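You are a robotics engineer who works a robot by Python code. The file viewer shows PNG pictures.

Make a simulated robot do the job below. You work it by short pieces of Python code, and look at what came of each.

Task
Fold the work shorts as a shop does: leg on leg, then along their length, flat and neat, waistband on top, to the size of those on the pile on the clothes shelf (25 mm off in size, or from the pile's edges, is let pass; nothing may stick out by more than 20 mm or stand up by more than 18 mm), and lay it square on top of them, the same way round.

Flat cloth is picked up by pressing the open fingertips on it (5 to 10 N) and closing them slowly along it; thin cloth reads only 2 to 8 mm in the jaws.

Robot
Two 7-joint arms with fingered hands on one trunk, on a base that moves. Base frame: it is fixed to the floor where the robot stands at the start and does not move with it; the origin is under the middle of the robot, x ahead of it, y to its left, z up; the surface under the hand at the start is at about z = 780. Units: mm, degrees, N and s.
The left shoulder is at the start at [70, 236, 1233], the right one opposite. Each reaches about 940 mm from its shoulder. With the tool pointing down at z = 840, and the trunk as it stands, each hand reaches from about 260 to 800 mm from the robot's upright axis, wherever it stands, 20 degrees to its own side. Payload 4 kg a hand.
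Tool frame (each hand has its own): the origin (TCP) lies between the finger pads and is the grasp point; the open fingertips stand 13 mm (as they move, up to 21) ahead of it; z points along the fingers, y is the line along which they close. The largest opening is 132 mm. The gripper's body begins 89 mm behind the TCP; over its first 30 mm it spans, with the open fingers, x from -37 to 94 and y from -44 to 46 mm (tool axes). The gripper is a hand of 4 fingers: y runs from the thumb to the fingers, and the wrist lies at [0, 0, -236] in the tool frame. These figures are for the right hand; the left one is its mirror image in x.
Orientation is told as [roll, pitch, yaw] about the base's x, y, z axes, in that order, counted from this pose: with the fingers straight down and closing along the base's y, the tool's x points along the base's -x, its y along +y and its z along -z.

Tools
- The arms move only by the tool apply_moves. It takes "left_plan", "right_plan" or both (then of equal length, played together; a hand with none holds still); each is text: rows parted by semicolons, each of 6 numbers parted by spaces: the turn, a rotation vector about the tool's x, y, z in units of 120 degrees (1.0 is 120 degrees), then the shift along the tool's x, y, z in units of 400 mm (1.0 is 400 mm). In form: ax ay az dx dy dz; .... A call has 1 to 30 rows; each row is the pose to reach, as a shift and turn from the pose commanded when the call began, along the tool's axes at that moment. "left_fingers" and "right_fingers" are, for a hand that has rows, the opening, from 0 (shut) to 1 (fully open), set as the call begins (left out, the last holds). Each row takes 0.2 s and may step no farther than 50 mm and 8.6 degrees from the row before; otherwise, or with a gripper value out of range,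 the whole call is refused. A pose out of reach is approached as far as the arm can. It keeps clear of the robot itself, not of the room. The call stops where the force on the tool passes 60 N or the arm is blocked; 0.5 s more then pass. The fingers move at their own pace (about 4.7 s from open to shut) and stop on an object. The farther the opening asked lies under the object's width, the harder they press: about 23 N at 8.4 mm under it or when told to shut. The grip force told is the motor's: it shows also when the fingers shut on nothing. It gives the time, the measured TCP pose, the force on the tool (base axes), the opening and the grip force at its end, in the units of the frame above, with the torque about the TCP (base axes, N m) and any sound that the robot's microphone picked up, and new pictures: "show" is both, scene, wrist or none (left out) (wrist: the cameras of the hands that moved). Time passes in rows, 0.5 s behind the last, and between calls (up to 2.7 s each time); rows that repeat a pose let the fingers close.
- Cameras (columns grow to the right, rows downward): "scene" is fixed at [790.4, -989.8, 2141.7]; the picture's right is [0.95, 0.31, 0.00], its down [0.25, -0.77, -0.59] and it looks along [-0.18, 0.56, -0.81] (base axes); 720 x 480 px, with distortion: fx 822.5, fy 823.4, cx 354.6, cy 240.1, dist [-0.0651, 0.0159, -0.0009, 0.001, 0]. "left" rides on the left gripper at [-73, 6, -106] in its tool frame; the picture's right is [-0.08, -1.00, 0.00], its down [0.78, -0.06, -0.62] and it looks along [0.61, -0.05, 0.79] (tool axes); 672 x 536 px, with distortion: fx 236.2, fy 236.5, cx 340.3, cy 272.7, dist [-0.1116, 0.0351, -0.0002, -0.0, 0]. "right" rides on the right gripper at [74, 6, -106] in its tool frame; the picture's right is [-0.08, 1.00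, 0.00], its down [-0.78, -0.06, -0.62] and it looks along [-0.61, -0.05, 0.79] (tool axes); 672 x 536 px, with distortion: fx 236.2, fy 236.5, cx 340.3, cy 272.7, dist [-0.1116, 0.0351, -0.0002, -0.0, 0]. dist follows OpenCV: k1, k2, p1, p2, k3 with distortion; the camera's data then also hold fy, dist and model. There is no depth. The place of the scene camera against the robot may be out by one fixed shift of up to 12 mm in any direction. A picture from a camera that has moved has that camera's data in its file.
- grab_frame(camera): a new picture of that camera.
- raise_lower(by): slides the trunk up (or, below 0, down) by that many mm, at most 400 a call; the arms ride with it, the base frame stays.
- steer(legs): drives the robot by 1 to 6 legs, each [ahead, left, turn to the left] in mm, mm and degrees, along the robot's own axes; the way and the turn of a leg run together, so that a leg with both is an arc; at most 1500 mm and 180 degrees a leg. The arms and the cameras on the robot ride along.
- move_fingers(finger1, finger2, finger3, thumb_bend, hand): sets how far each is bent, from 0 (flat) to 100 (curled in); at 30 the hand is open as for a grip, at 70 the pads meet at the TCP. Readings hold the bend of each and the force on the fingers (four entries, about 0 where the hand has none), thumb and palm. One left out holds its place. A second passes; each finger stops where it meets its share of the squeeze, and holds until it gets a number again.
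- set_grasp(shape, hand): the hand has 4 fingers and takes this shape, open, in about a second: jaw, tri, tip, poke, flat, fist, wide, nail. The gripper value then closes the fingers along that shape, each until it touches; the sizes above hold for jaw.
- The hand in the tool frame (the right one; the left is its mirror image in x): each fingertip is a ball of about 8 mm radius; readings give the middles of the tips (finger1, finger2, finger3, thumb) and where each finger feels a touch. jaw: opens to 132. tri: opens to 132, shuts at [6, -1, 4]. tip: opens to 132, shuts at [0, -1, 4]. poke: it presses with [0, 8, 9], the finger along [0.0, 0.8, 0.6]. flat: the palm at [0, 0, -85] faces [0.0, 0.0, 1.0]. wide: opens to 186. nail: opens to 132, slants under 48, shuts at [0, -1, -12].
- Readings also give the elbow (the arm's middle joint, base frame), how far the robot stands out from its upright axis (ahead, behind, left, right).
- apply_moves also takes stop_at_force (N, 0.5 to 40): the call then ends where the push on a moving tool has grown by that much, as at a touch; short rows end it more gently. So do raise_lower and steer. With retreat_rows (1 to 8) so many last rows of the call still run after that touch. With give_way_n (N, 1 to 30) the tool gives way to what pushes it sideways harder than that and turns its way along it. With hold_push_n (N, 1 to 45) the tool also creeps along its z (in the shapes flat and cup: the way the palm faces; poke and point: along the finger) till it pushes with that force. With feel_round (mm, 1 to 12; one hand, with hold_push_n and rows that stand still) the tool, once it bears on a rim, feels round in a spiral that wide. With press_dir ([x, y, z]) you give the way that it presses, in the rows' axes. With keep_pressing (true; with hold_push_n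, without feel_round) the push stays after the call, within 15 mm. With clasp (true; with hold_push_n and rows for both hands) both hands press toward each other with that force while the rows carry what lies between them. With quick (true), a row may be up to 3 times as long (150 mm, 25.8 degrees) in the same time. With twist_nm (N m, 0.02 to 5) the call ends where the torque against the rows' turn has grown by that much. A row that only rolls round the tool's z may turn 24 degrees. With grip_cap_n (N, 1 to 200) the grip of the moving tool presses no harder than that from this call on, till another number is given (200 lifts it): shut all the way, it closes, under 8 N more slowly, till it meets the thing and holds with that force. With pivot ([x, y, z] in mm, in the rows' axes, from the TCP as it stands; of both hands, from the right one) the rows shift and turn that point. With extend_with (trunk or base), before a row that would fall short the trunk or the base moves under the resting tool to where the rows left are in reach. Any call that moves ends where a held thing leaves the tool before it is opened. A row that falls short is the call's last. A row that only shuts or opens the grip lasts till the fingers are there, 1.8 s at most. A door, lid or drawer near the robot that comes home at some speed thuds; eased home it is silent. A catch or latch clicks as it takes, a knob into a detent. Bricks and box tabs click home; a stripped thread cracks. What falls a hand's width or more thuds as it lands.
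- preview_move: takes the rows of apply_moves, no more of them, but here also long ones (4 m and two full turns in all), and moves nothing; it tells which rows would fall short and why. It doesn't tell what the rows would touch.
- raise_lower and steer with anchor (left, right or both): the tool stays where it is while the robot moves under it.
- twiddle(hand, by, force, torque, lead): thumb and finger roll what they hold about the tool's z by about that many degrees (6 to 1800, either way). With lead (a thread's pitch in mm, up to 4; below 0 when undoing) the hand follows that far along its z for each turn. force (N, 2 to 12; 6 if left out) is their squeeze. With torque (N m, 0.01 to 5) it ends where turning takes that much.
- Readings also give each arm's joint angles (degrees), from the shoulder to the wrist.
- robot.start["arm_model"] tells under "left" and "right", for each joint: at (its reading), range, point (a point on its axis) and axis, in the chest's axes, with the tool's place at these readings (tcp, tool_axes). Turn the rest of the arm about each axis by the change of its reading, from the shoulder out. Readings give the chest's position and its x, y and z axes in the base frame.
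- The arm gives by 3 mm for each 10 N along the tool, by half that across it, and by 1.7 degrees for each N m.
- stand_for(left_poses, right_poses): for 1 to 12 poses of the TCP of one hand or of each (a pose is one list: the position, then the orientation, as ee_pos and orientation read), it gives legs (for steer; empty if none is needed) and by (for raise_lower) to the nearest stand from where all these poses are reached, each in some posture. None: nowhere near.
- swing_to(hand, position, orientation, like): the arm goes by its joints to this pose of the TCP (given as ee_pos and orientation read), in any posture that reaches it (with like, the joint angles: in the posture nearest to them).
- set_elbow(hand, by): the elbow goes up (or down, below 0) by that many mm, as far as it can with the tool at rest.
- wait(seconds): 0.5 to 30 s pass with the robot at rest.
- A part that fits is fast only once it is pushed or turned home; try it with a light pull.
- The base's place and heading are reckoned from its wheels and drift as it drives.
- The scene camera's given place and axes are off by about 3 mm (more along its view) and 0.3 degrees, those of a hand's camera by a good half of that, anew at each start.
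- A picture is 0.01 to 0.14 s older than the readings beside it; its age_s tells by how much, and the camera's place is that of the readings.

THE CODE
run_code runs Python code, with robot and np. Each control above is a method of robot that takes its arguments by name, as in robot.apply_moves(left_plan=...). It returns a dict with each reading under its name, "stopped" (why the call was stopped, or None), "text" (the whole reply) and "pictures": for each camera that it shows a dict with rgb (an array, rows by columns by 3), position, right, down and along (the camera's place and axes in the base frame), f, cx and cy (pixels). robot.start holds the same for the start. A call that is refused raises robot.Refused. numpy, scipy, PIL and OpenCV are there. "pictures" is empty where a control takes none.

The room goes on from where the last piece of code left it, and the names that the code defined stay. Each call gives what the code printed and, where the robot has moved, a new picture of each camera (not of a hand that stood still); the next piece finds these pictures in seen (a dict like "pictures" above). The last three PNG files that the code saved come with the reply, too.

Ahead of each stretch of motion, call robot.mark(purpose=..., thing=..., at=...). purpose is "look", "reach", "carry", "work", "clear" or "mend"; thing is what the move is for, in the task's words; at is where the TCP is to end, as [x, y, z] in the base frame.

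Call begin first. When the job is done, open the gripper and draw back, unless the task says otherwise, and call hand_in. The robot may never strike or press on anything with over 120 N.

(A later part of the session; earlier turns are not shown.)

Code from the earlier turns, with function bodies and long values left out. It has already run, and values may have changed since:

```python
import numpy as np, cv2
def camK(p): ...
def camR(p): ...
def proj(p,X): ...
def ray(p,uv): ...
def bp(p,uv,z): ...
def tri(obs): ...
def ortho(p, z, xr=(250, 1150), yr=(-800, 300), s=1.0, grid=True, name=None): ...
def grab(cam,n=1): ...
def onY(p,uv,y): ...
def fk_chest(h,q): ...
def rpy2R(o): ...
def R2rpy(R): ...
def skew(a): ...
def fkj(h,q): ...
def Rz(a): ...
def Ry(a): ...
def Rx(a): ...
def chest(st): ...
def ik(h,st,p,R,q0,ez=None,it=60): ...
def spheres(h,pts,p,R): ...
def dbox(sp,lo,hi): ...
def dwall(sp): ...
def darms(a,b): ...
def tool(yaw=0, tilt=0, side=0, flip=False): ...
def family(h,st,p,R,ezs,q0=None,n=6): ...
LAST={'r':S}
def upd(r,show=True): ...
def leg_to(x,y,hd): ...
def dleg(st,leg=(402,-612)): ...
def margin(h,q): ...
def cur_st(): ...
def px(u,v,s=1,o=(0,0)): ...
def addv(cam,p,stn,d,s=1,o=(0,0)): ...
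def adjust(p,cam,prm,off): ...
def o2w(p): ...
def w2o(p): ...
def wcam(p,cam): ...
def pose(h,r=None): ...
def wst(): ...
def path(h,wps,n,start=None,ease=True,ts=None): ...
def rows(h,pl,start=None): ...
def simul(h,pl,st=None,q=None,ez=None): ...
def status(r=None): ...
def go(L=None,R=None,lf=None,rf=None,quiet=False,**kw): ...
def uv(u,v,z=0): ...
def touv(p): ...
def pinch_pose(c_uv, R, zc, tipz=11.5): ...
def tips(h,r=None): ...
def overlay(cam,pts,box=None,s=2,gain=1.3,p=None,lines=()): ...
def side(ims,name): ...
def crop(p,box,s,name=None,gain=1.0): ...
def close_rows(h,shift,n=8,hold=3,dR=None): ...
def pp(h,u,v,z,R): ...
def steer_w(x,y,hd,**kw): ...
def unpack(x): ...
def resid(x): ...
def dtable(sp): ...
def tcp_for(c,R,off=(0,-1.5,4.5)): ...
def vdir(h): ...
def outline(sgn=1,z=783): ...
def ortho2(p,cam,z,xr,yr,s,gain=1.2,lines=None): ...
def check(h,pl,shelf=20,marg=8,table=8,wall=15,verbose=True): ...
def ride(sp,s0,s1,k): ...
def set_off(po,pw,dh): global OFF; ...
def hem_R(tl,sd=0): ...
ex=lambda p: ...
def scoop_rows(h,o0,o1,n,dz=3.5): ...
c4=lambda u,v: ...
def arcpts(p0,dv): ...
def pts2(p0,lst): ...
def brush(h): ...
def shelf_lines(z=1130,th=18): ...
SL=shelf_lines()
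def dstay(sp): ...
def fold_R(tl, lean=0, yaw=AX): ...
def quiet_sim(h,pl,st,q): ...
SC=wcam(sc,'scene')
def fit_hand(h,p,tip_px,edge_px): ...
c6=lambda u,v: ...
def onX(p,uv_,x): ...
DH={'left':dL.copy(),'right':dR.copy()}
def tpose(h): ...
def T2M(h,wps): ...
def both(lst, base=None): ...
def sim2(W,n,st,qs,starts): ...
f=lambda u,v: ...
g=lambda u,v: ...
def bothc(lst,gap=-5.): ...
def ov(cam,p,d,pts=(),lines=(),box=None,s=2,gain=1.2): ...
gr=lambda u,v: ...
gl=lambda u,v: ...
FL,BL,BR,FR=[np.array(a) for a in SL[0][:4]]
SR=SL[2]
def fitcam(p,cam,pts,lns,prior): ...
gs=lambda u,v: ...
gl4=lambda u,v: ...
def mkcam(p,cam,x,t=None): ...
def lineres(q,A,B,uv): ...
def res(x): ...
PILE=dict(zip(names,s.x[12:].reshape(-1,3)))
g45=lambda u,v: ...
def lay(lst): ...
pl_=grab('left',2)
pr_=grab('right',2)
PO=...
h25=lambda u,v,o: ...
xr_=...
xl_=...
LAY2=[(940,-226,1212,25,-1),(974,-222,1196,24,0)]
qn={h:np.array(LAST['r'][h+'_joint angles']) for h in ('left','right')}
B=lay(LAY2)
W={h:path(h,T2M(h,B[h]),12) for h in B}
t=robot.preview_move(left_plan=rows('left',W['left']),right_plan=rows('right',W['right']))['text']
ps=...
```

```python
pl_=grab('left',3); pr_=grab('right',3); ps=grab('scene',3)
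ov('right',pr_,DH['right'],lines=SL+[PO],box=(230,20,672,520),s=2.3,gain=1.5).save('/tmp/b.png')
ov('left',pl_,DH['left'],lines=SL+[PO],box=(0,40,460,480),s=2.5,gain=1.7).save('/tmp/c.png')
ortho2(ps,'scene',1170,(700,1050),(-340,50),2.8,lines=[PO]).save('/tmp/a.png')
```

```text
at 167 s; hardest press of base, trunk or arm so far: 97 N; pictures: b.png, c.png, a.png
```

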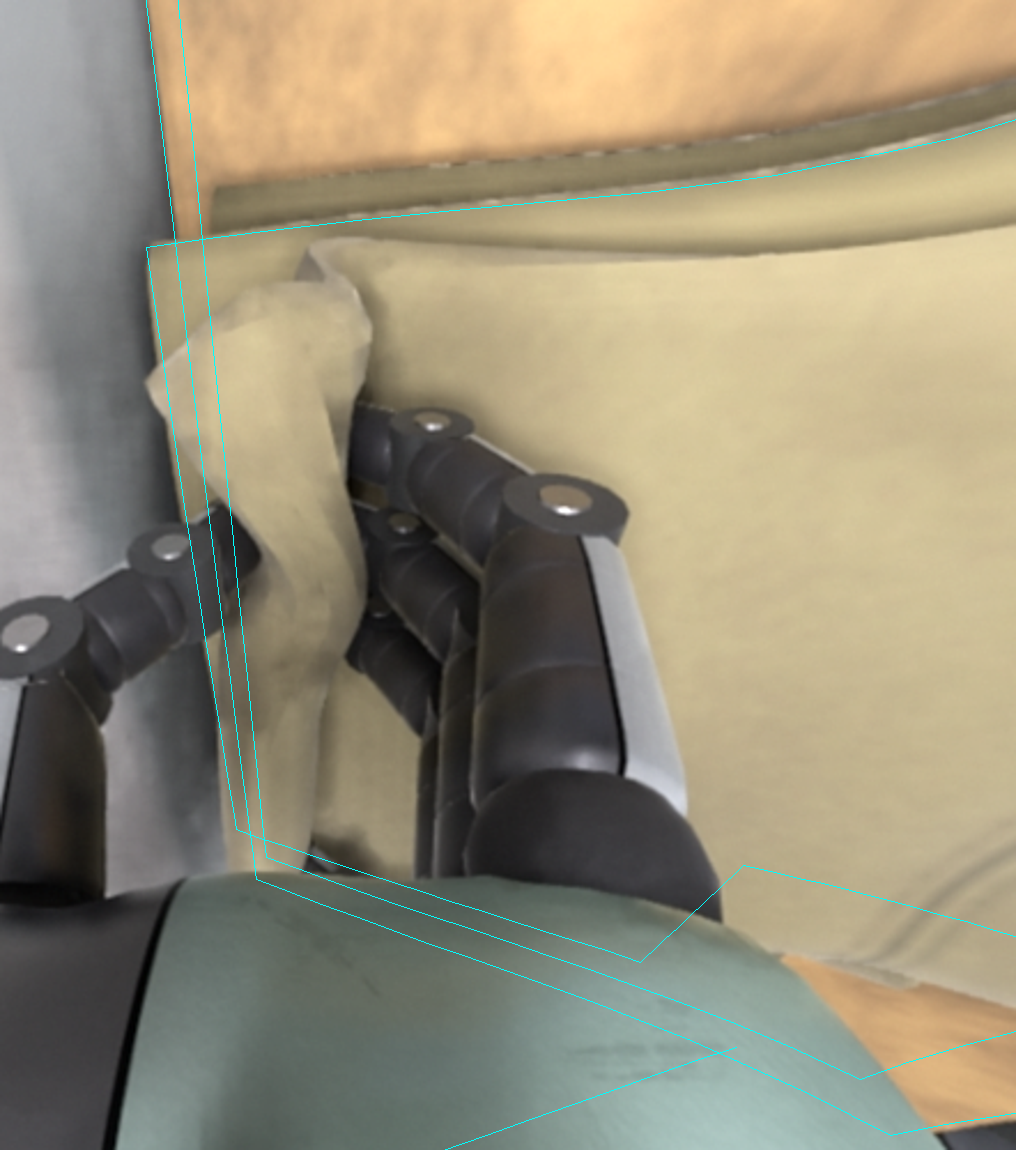

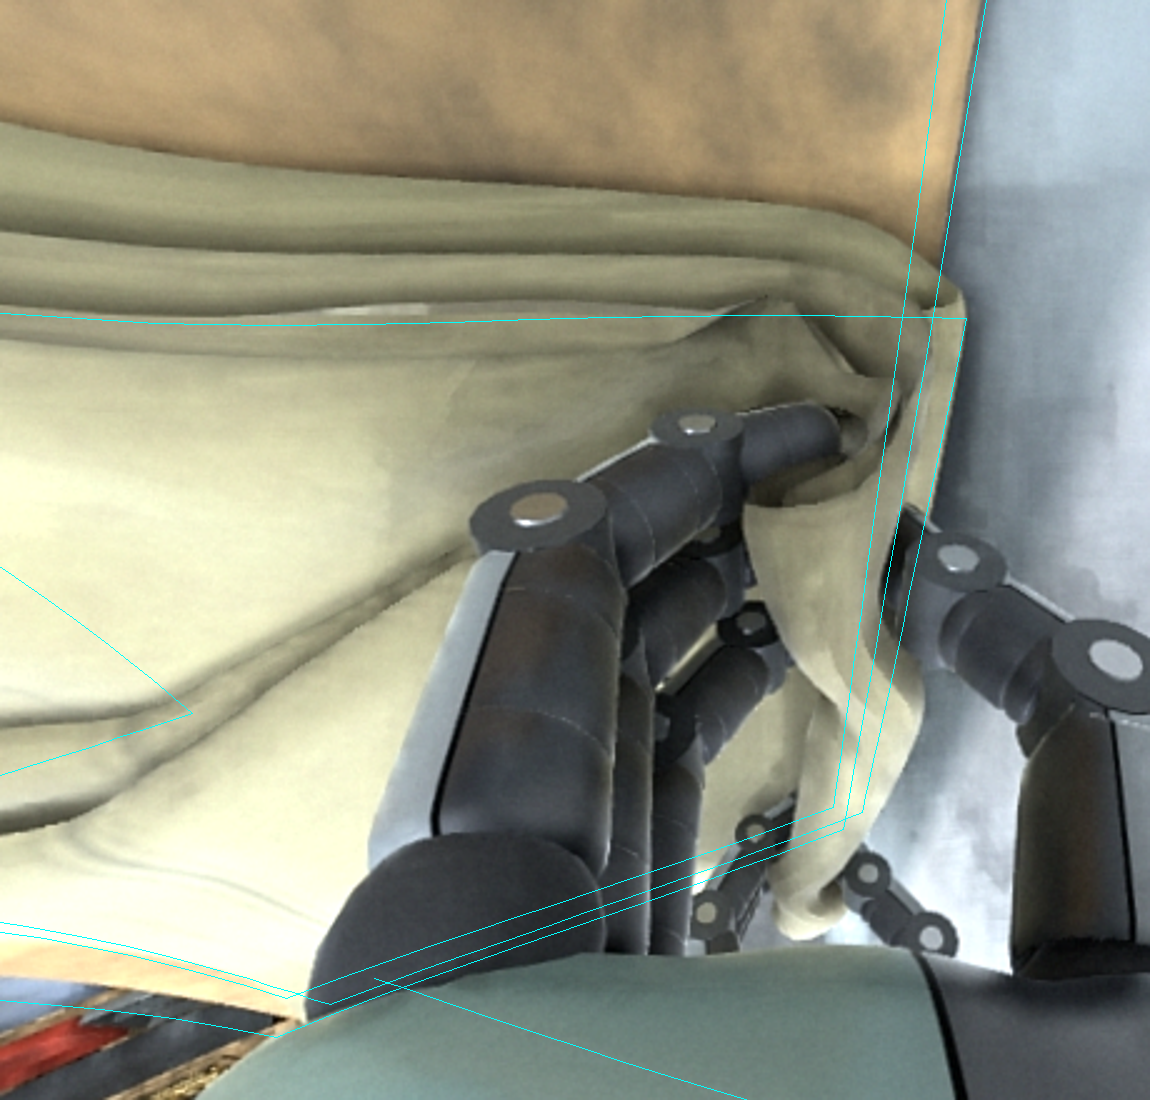

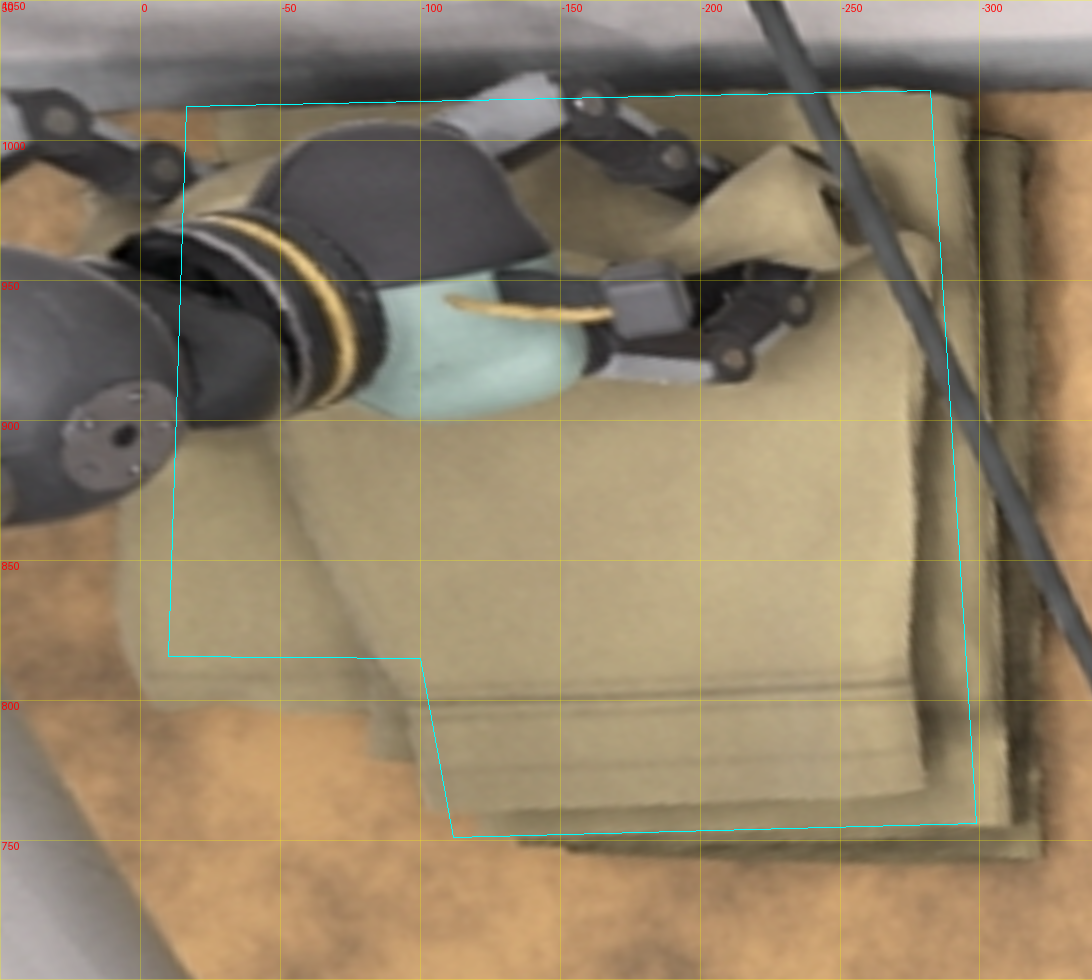

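```python
hl=lambda u,v:(np.array([u,v],float)+0.5)/2.5-0.5+[0,40]
hr=lambda u,v:(np.array([u,v],float)+0.5)/2.3-0.5+[230,20]
xl_,ql=fitcam(pl_,'left',[(PILE['foldL'],hl(965,297))],[((BL,BR),hl(992,5)),((BL,BR),hl(945,250)),((FL,FR),hl(5,977)),((FL,FR),hl(290,1016)),((PILE['foldL'],PILE['foldR']),hl(935,500))],DH['left'])
xr_,qr=fitcam(pr_,'right',[(PILE['foldR'],hr(146,246))],[((BL,BR),hr(146,5)),((BL,BR),hr(174,235)),((PILE['foldR'],PILE['waistR']),hr(600,196)),((PILE['foldR'],PILE['waistR']),hr(1000,120))],DH['right'])
print(ql['position'].round(),qr['position'].round())
for nm,pts in (('band1',[(5,122),(300,167),(600,188),(830,210)]),('band2',[(5,230),(300,250),(600,253),(780,260)]),('band3',[(5,306),(300,314),(600,301)]),('band4',[(5,338),(300,357),(600,352)])):
    for z in (1150,1162,1172): print(nm,z,bp(ql,[hl(*a) for a in pts],z)[:,:2].round().tolist())
for z in (1160,1168,1176): print('right edge',z,bp(qr,[hr(*a) for a in [(320,238),(500,247),(750,253),(1010,226)]],z)[:,:2].round().tolist())
g4=lambda u,v:(np.array([u,v],float)+0.5)/4-0.5+[440,60]
for z in (1160,1168,1176):
    print('scene left',z,bp(SC,[g4(*a) for a in [(385,398),(418,268),(470,258),(540,266),(600,283)]],z)[:,:2].round().tolist())
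    print('scene right',z,bp(SC,[g4(*a) for a in [(208,778),(320,793),(500,845),(745,922)]],z)[:,:2].round().tolist())
crop(ps,(480,110,620,200),8,None,1.3).save('/tmp/a.png')
```

```text
left [  8.6 -19.8   1.7  -0.2   0.3  -0.5] [ 2.4  0.5 -1.8  0.2  0.5 -0.8 -1.6 -0.1 -0.3  0.7 -0.4  0.5 -0.5]
right [-1.1 -5.  -2.2 -0.  -0.  -0.1] [ 0.   0.1  0.  -0.   0.4 -0.3 -0.   0.  -0.  -0.  -0.  -0.1]
[ 920.   26. 1287.] [ 926. -285. 1298.]
band1 1150 [[855.0, 7.0], [883.0, 7.0], [929.0, 4.0], [977.0, 0.0]]
band1 1162 [[861.0, 9.0], [886.0, 8.0], [928.0, 6.0], [972.0, 3.0]]
band1 1172 [[865.0, 10.0], [889.0, 10.0], [927.0, 8.0], [967.0, 5.0]]
band2 1150 [[846.0, -5.0], [877.0, -5.0], [927.0, -7.0], [965.0, -10.0]]
band2 1162 [[852.0, -2.0], [881.0, -2.0], [926.0, -5.0], [961.0, -7.0]]
band2 1172 [[858.0, 0.0], [884.0, -0.0], [926.0, -2.0], [958.0, -4.0]]
band3 1150 [[839.0, -15.0], [872.0, -16.0], [926.0, -17.0]]
band3 1162 [[846.0, -11.0], [877.0, -12.0], [925.0, -13.0]]
band3 1172 [[852.0, -8.0], [880.0, -9.0], [925.0, -10.0]]
band4 1150 [[835.0, -19.0], [869.0, -23.0], [924.0, -28.0]]
band4 1162 [[843.0, -15.0], [873.0, -19.0], [924.0, -23.0]]
band4 1172 [[849.0, -12.0], [877.0, -15.0], [923.0, -19.0]]
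right edge 1160 [[970.0, -282.0], [930.0, -280.0], [886.0, -279.0], [857.0, -279.0]]
right edge 1168 [[967.0, -282.0], [930.0, -280.0], [889.0, -279.0], [861.0, -280.0]]
right edge 1176 [[965.0, -283.0], [930.0, -280.0], [891.0, -280.0], [865.0, -280.0]]
scene left 1160 [[796.0, -72.0], [796.0, 3.0], [816.0, 15.0], [844.0, 20.0], [869.0, 18.0]]
scene right 1160 [[769.0, -274.0], [809.0, -268.0], [875.0, -270.0], [964.0, -276.0]]
scene left 1168 [[796.0, -79.0], [796.0, -5.0], [816.0, 7.0], [844.0, 11.0], [868.0, 10.0]]
scene right 1168 [[769.0, -280.0], [809.0, -274.0], [875.0, -276.0], [962.0, -282.0]]
scene left 1176 [[796.0, -87.0], [796.0, -14.0], [815.0, -1.0], [843.0, 3.0], [868.0, 1.0]]
scene right 1176 [[769.0, -285.0], [809.0, -280.0], [874.0, -282.0], [961.0, -288.0]]
at 167 s; hardest press of base, trunk or arm so far: 97 N; pictures: a.png
```

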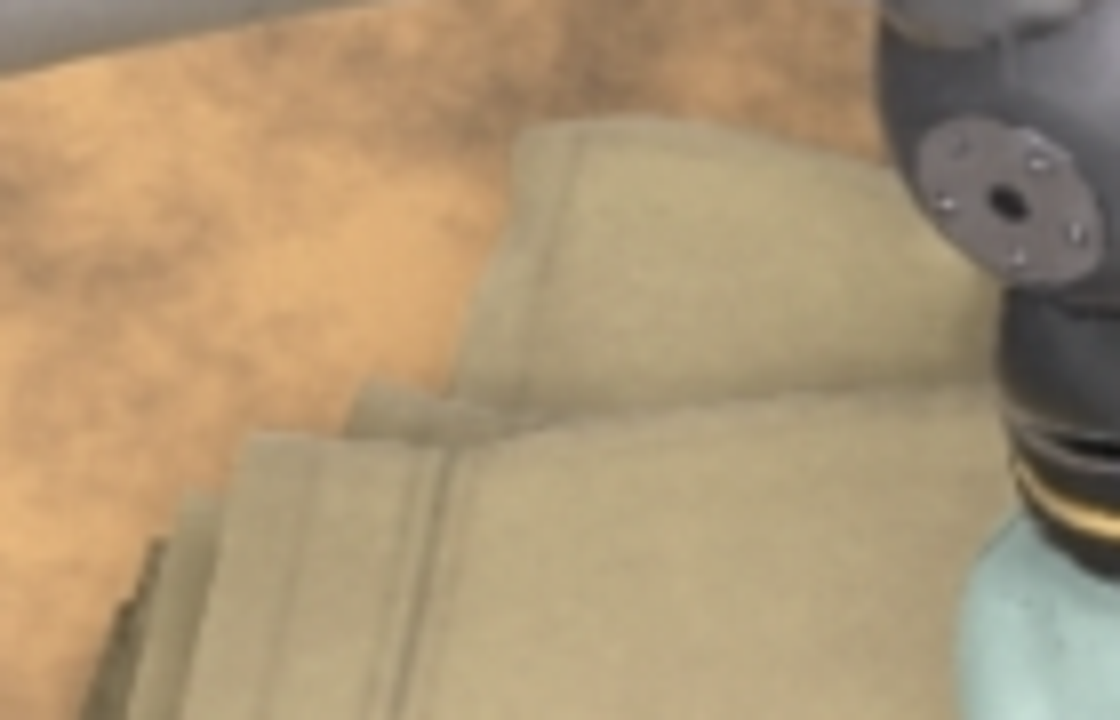

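```python
DH['left']=np.array([9.3,-18.5,0.5]); DH['right']=np.array([-1.1,-5.,-2.2])
REL={}
for h in ('left','right'):
    p,R=tpose(h); f2=np.array(LAST['r'][h+'_fingertips'][1]); F0=p+R@f2; out=[]
    #      dx, dz, tilt, share of opening
    for dx_,dz_,tl,so in ((0,1,25,.2),(0,2,27,.45),(1,3,29,.7),(2,5,32,.95),(4,8,35,1),(7,13,38,1),(10,19,41,1),(12,27,44,1),(12,37,45,1),(8,50,45,1),(-2,65,44,1),(-18,82,42,1),(-38,98,40,1),(-58,110,38,1),(-74,118,36,1),(-82,122,35,1)):
        Rr=fold_R(tl,-5,1.8); ft=f2*(1-so)+so*np.array([0,22.5,5.]); 
        if h=='left' and dx_>0: dx_*=0.85
        out.append((F0+np.array([dx_,0,dz_])-Rr@ft,Rr))
    REL[h]=out
    wx=lambda P:1021.3-0.019*P[1]
    print(h,'thumb-wall',[int(min(wx(P)-P[0]-r_ for P,r_ in ((p_+R_@np.array([0,-24.5,4]),9),(p_+R_@np.array([0,-49,-41]),11)))) for p_,R_ in out[:11]])
    q=np.array(LAST['r'][h+'_joint angles']); ds=[];m=99
    for p_,R_ in out:
        q,err,pts=ik(h,wst(),p_-DH[h],R_,q); sp=spheres(h,pts+DH[h],p_,R_); ds.append(int(dstay(sp))); m=min(m,margin(h,q))
    print('  stay',ds,'margin',round(m),q.round(),out[-1][0].round())
W={h:T2M(h,REL[h]) for h in REL}
print(robot.preview_move(left_plan=rows('left',W['left']),right_plan=rows('right',W['right']))['text'].split('\n')[0])
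```

```text
left thumb-wall [13, 13, 13, 12, 11, 10, 9, 9, 10, 13, 22]
  stay [25, 26, 27, 28, 29, 31, 33, 37, 43, 52, 66, 86, 108, 123, 132, 138] margin 20 [ 129.   38. -122.  106.  -56.   -2.  -24.] [ 894.  -54. 1325.]
right thumb-wall [13, 14, 15, 15, 14, 13, 11, 11, 12, 16, 25]
  stay [34, 35, 36, 37, 39, 41, 43, 47, 53, 63, 78, 96, 108, 121, 131, 137] margin 14 [ 125.    2. -115.   86.  -70.    1.   -6.] [ 893. -220. 1323.]
every row is in reach
at 167 s; hardest press of base, trunk or arm so far: 97 N; pictures: scene
```

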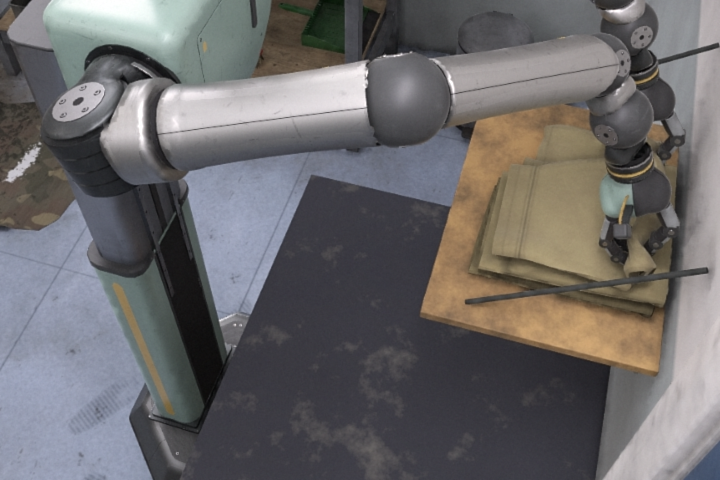

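```python
robot.mark(purpose="clear",thing="folded work shorts",at=[float(v) for v in w2o(REL['right'][-1][0])])
r=go(W['left'][:11],W['right'][:11],0.22,0.22)
ps=grab('scene',2); crop(ps,(440,60,720,340),4,None,1.25).save('/tmp/a.png')
```

```text
t 170.2 stopped: None stance [ 232.9 -239.5    2.  1455.1]
  left [ 961.2  -35.6 1270. ] rpy [-43.9   3.6  88.3] F [0.0, -0.1, -0.4] open 29.6 grip 0.0 elbow [ 560.  189. 1576.] shelf 143 q [ 117.   36. -121.   98.  -46.  -16.  -32.]
      tips [[-23.2, 23.7, 5.4], [-0.6, 22.8, 4.8], [23.2, 23.3, 5.0], [-0.1, -23.8, 3.4]] ff [0.0, 0.0, 0.0, 0.0, 0.0, 0.1]
  right [ 970.7 -215.3 1269.9] rpy [-44.1   4.1  88.2] F [0.8, -0.8, -0.1] open 28.8 grip 0.1 elbow [ 625. -429. 1596.] shelf 143 q [ 117.   -1. -122.   78.  -61.  -12.   -9.]
      tips [[22.7, 23.2, 6.3], [-0.4, 21.6, 5.1], [-23.4, 22.4, 4.8], [0.0, -24.1, 2.7]] ff [0.0, 0.0, 0.0, 0.0, 0.1, 0.0]
   >> ["left joints allow a turn about the tool's z of: [150.0, -220.0]", "right joints allow a turn about the tool's z of: [200.0, -180.0]", 'hardest press of base, trunk or arm so far: 97 N', 'stops so far: 1']
at 170 s; hardest press of base, trunk or arm so far: 97 N; pictures: scene, right, left, a.png
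```

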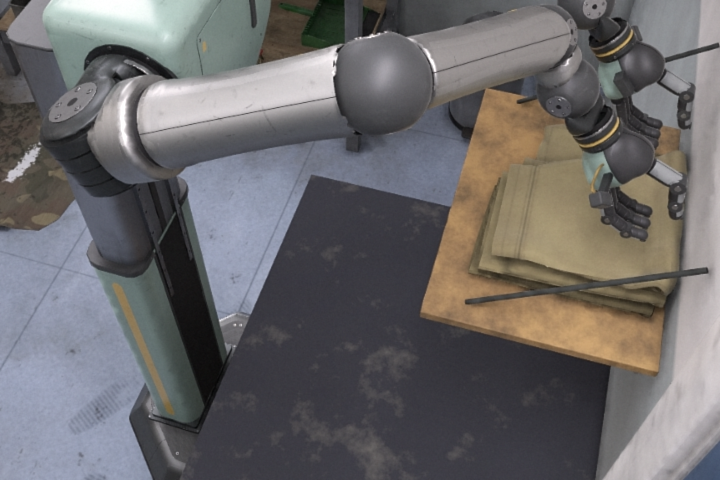

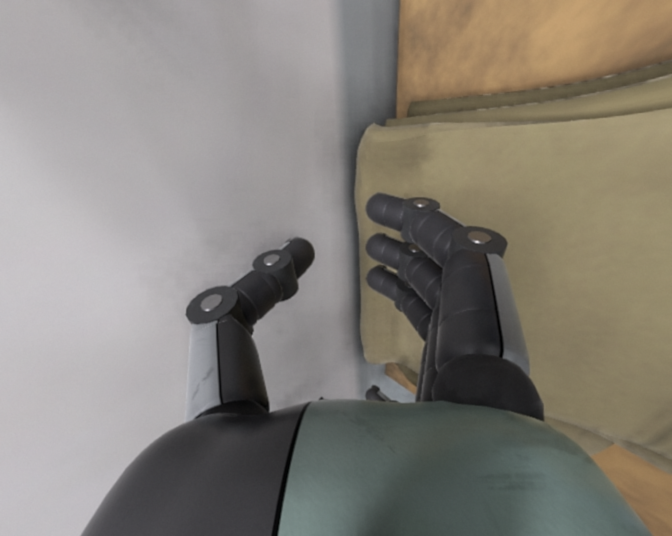

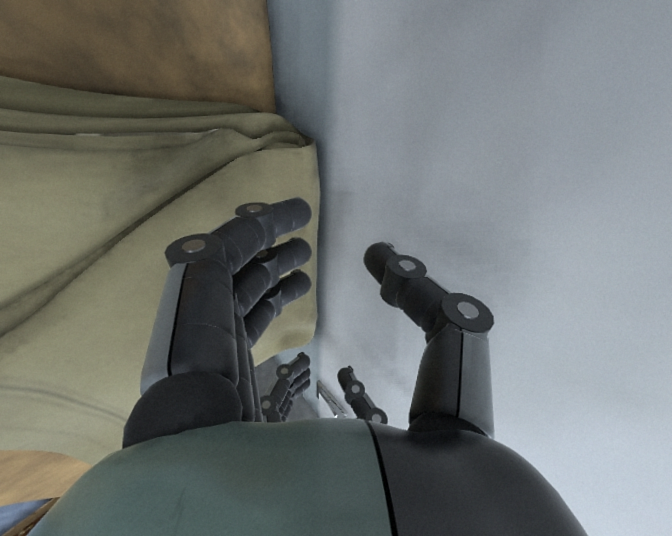

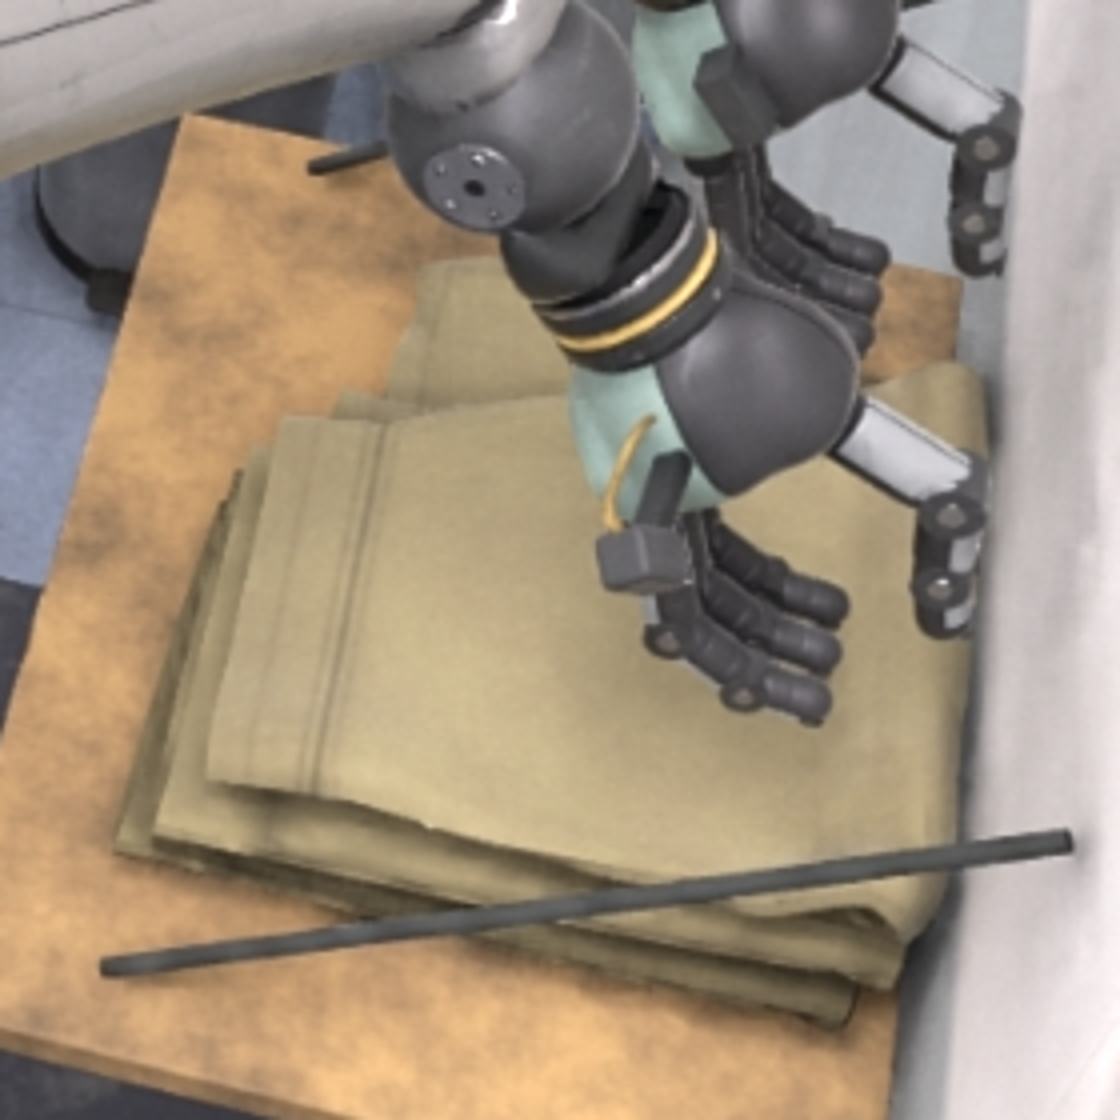

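```python
pl_=grab('left',4); pr_=grab('right',4); ps=grab('scene',4)
ov('right',pr_,DH['right'],lines=SL+[PO],box=(320,60,520,400),s=3.5,gain=1.5).save('/tmp/b.png')
ov('left',pl_,DH['left'],lines=SL+[PO],box=(140,60,380,400),s=3.5,gain=1.7).save('/tmp/c.png')
crop(ps,(600,130,710,330),6,None,1.3).save('/tmp/a.png')
KEEP1=dict(l=pl_,r=pr_,s=ps,pl=pose('left')[0],pr=pose('right')[0])
```

```text
at 170 s; hardest press of base, trunk or arm so far: 97 N; pictures: b.png, c.png, a.png
```

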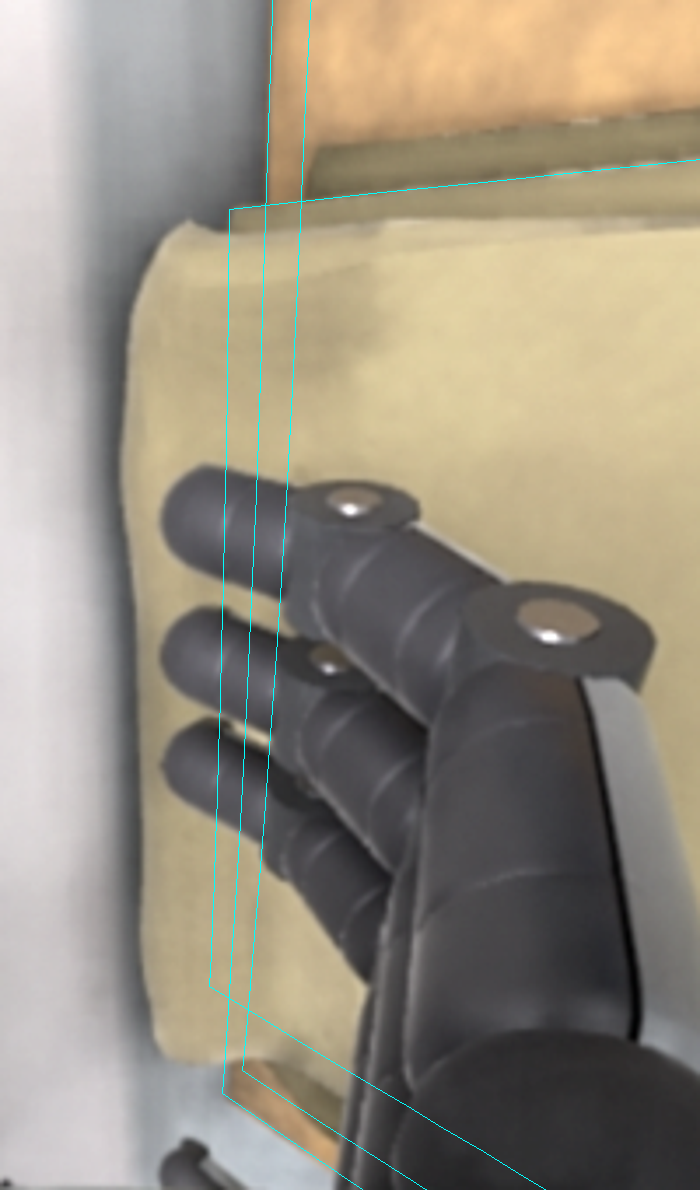

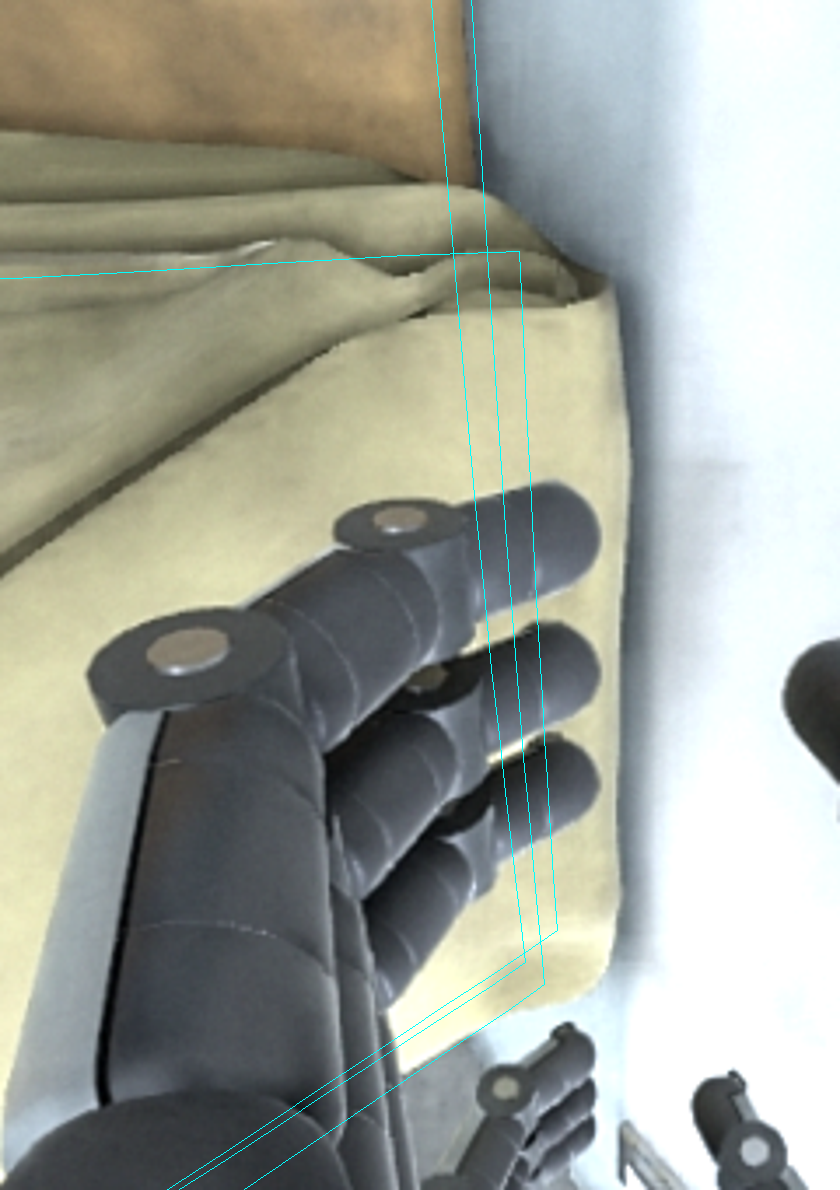

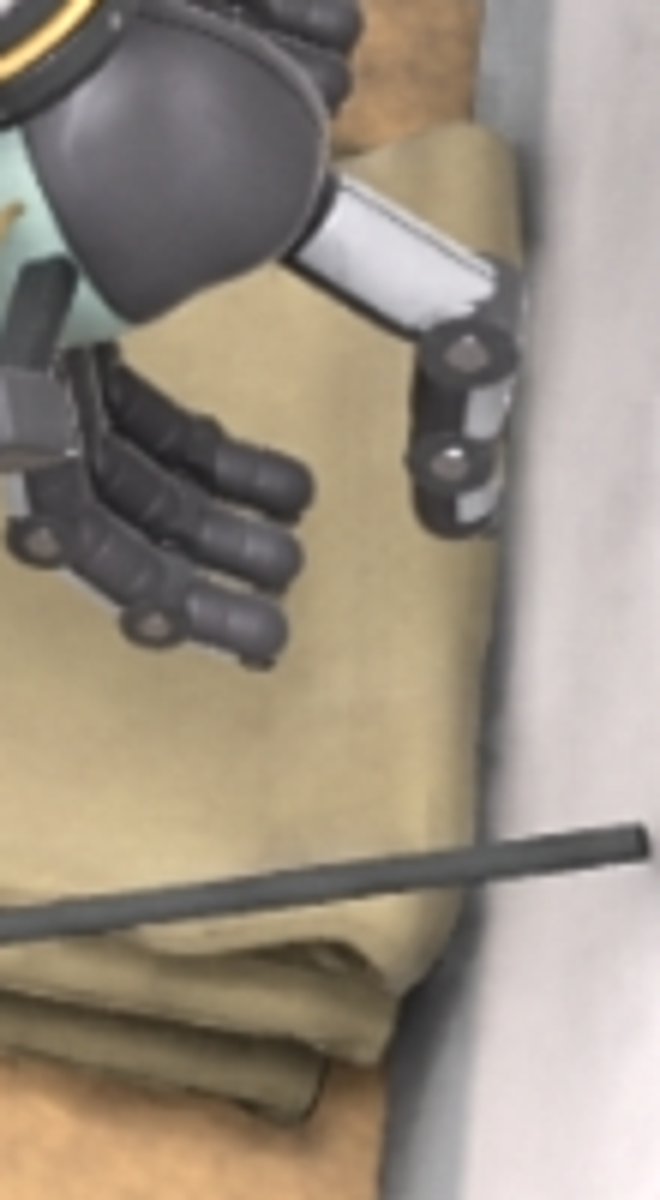

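```python
kr=lambda u,v:(np.array([u,v],float)+0.5)/3.5-0.5+[320,60]
kl=lambda u,v:(np.array([u,v],float)+0.5)/3.5-0.5+[140,60]
ks=lambda u,v:(np.array([u,v],float)+0.5)/6-0.5+[600,130]
qr=mkcam(pr_,'right',np.r_[DH['right'],0,0,0]); ql=mkcam(pl_,'left',np.r_[DH['left'],0,0,0])
for nm,o in (('fold L',[(SC,ks(490,130)),(ql,kl(610,283)),(qr,kr(162,1058))]),('fold L2',[(SC,ks(490,130)),(ql,kl(610,283))]),('fold R',[(SC,ks(398,997)),(qr,kr(190,221))]),('fold R top',[(SC,ks(330,938)),(qr,kr(250,260))])):
    X_,e=tri(o); print(nm,X_.round(),np.round(e,1))
# silhouettes of the fold against the wall: intersect rays with x = const
def bx(q,uv,x):
    d=ray(q,uv); return q['position']+d*((x-q['position'][0])/d[:,0])[:,None]
for x in (1015,1020,1025):
    print(x,'R',bx(qr,[kr(*a) for a in [(190,221),(135,300),(121,450),(135,620),(140,900),(158,1050)]],x)[:,1:].round().tolist())
    print(x,'L',bx(ql,[kl(*a) for a in [(612,285),(631,450),(621,650),(620,900),(605,980)]],x)[:,1:].round().tolist())
    print(x,'S',bx(SC,[ks(*a) for a in [(517,160),(520,250),(497,560),(480,720),(470,830),(440,965)]],x)[:,1:].round().tolist())
```

```text
fold L [1008.  -16. 1196.] [2.4 0.9 2.4]
fold L2 [1010.  -16. 1194.] [0.6 0.6]
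fold R [1016. -281. 1177.] [0.3 0.3]
fold R top [ 997. -273. 1182.] [0.2 0.2]
1015 R [[-281.0, 1179.0], [-266.0, 1198.0], [-236.0, 1204.0], [-192.0, 1200.0], [-93.0, 1199.0], [-3.0, 1189.0]]
1015 L [[-18.0, 1190.0], [-51.0, 1199.0], [-108.0, 1198.0], [-214.0, 1203.0], [-275.0, 1196.0]]
1015 S [[-34.0, 1203.0], [-77.0, 1216.0], [-186.0, 1226.0], [-235.0, 1226.0], [-268.0, 1228.0], [-297.0, 1215.0]]
1020 R [[-280.0, 1172.0], [-266.0, 1192.0], [-234.0, 1198.0], [-188.0, 1194.0], [-86.0, 1193.0], [8.0, 1183.0]]
1020 L [[-20.0, 1184.0], [-55.0, 1193.0], [-114.0, 1193.0], [-224.0, 1197.0], [-287.0, 1190.0]]
1020 S [[-13.0, 1182.0], [-57.0, 1195.0], [-169.0, 1205.0], [-218.0, 1206.0], [-252.0, 1207.0], [-281.0, 1194.0]]
1025 R [[-280.0, 1165.0], [-265.0, 1186.0], [-232.0, 1192.0], [-185.0, 1188.0], [-78.0, 1188.0], [20.0, 1176.0]]
1025 L [[-21.0, 1178.0], [-58.0, 1187.0], [-119.0, 1187.0], [-234.0, 1192.0], [-300.0, 1184.0]]
1025 S [[8.0, 1162.0], [-37.0, 1175.0], [-151.0, 1185.0], [-201.0, 1185.0], [-236.0, 1187.0], [-266.0, 1174.0]]
at 170 s; hardest press of base, trunk or arm so far: 97 N; pictures: none, as the robot has not moved
```

```python
TG={'right':np.array([999.,-226,1222]),'left':np.array([995.,-62,1222])}
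Rp=fold_R(43,-4,1.3)
qn={h:np.array(LAST['r'][h+'_joint angles']) for h in ('left','right')}
qs,e=sim2({h:[(TG[h],Rp),(TG[h]-[0,0,40],Rp)] for h in TG},12,wst(),qn,{h:tpose(h) for h in qn})
W={h:path(h,T2M(h,[(TG[h]+[-10,0,22],Rp),(TG[h],Rp)]),7) for h in TG}
Wp={h:W[h]+[(W[h][-1][0]-[0,0,40],Rp)] for h in W}
t=robot.preview_move(left_plan=rows('left',Wp['left']),right_plan=rows('right',Wp['right']))['text']; print(t.split('\n')[0])
if t.startswith('every row'):
    robot.mark(purpose="work",thing="fold of the work shorts on the pile",at=[float(v) for v in w2o([999,-226,1186])])
    r=go(W['left'],W['right'],0,0)
    crop(grab('scene',2),(560,100,720,340),5,None,1.25).save('/tmp/a.png')
```

```text
left margin 23 err 0 stay/pile/wall [31.5 27.8 29.3] [ 106.   30. -124.   88.  -38.  -19.  -36.] elbow [ 594.  162. 1528.]
   right margin 20 err 0 stay/pile/wall [18.1 27.8 29.4] [ 106.   -3. -127.   68.  -52.  -14.  -13.] elbow [ 647. -417. 1535.]
every row is in reach
t 172.8 stopped: None stance [ 232.9 -239.5    2.  1454.6]
  left [ 986.   -43.9 1220.6] rpy [-43.2   2.7  88.8] F [-0.1, 0.0, -0.3] open 0.0 grip 3.1 elbow [ 584.  165. 1552.] shelf 94 q [ 111.   31. -123.   91.  -42.  -17.  -34.]
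      tips [[-23.2, 2.7, 5.5], [0.0, 6.5, 5.8], [23.7, 6.1, 4.5], [0.1, -6.6, 4.2]] ff [0.1, 0.0, 0.1, 0.1, 0.0, 0.0]
  right [1001.  -220.9 1223. ] rpy [-43.2   2.7  88.7] F [0.7, -0.7, 0.1] open 0.0 grip 3.4 elbow [ 638. -427. 1560.] shelf 97 q [ 111.   -1. -125.   71.  -55.  -12.  -13.]
      tips [[22.8, 2.0, 4.7], [-0.1, 6.2, 6.3], [-23.6, 1.6, 4.0], [0.3, -7.9, 3.1]] ff [0.0, 0.0, 0.1, 0.0, 0.1, 0.1]
   >> ["left joints allow a turn about the tool's z of: [150.0, -360.0]", "right joints allow a turn about the tool's z of: [360.0, -170.0]", 'hardest press of base, trunk or arm so far: 97 N', 'stops so far: 1']
at 173 s; hardest press of base, trunk or arm so far: 97 N; pictures: scene, right, left, a.png
```

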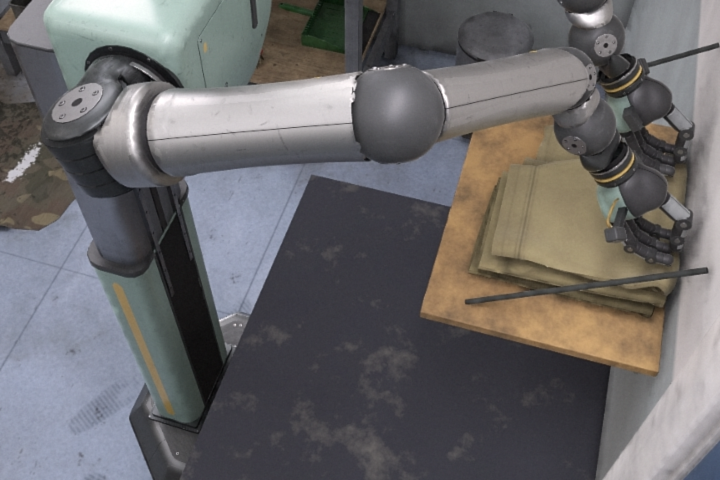

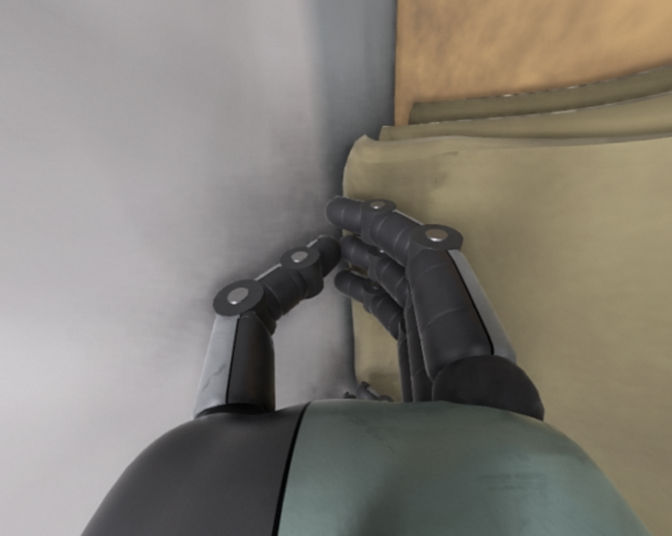

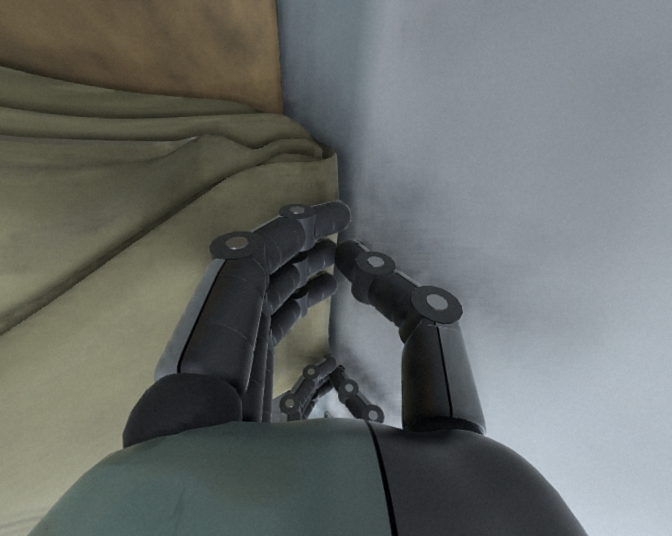

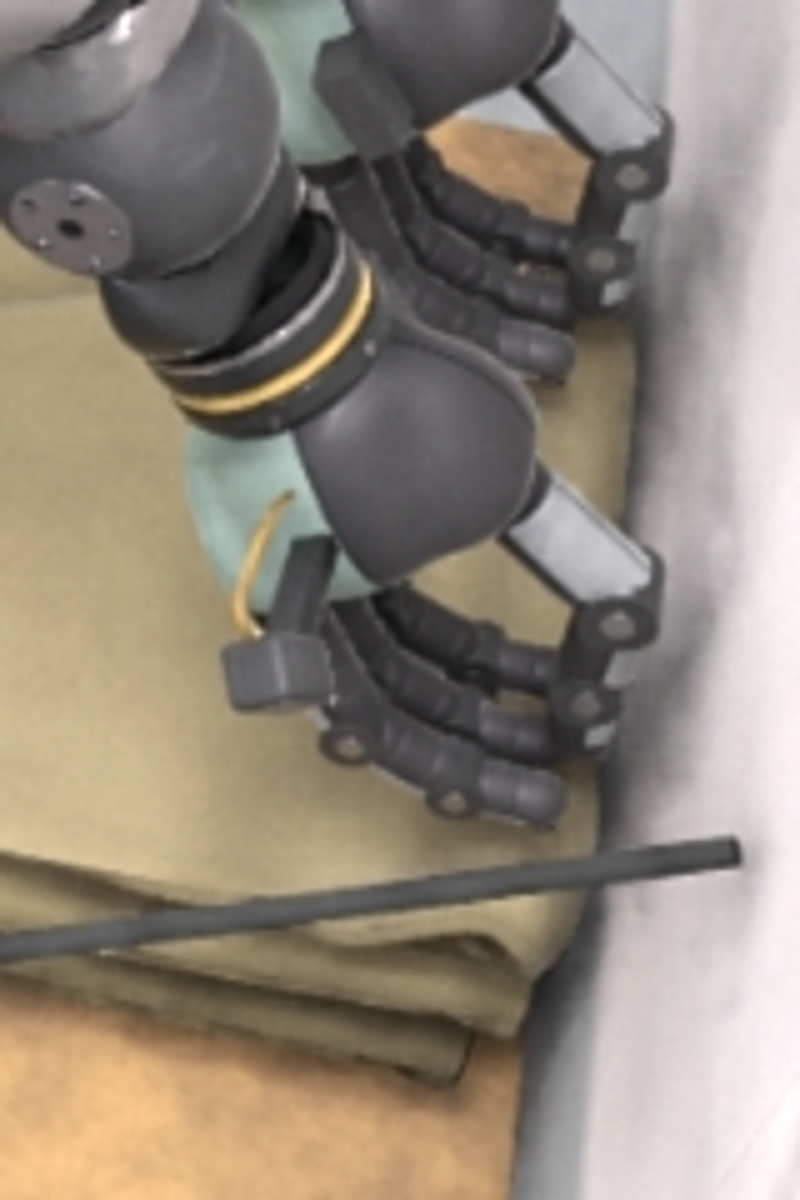

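```python
KEEP2=dict(l=grab('left',2),r=grab('right',2),pl=pose('left')[0],pr=pose('right')[0])
W={}
for h in ('left','right'):
    p,R=pose(h); W[h]=path(h,[(p+np.array([0,0,-40.]),R)],8,ease=False)
r=go(W['left'],W['right'],stop_at_force=5)
print(tpose('left')[0],tpose('right')[0])
crop(grab('scene',2),(440,100,720,340),4,None,1.25).save('/tmp/a.png')
```

```text
t 175.1 stopped: stopped in row 8 (right hand): the force on the tool changed by as much as was asked; the commanded pose now lies on the row's line, as far along as the tool got stance [ 232.9 -239.5    2.  1454.3]
  left [ 986.1  -43.6 1187.3] rpy [-43.2   2.6  88.7] F [0.0, 0.6, 2.9] open 0.0 grip 23.1 elbow [ 591.  163. 1533.] shelf 61 q [ 108.   30. -124.   90.  -39.  -19.  -35.]
      tips [[-23.0, -9.0, 0.1], [-0.2, 9.7, 6.9], [21.7, -5.3, 0.4], [0.3, -0.8, 0.7]] ff [0.1, 0.0, 0.0, 0.0, 0.0, 0.1]
  right [1001.3 -221.5 1191.6] rpy [-43.2   2.7  88.7] F [0.7, -0.7, 3.0] open 0.0 grip 22.9 elbow [ 645. -425. 1540.] shelf 65 q [ 107.   -2. -126.   70.  -53.  -15.  -14.]
      tips [[22.9, -11.8, -0.5], [0.3, 8.0, 6.2], [-23.6, -9.0, -0.5], [0.2, -1.9, 1.1]] ff [0.0, 0.0, 0.1, 0.0, 0.0, 0.0]
   >> ["left joints allow a turn about the tool's z of: [150.0, -360.0]", "right joints allow a turn about the tool's z of: [360.0, -170.0]", 'hardest press of base, trunk or arm so far: 97 N', 'stops so far: 1', "stopped in row 8 (right hand): the force on the tool changed by as much as was asked; the commanded pose now lies on the row's line, as far along as the tool got"]
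[ 995.4  -62.1 1187.8] [1000.2 -226.5 1189.4]
at 175 s; hardest press of base, trunk or arm so far: 97 N; pictures: scene, right, left, a.png
```

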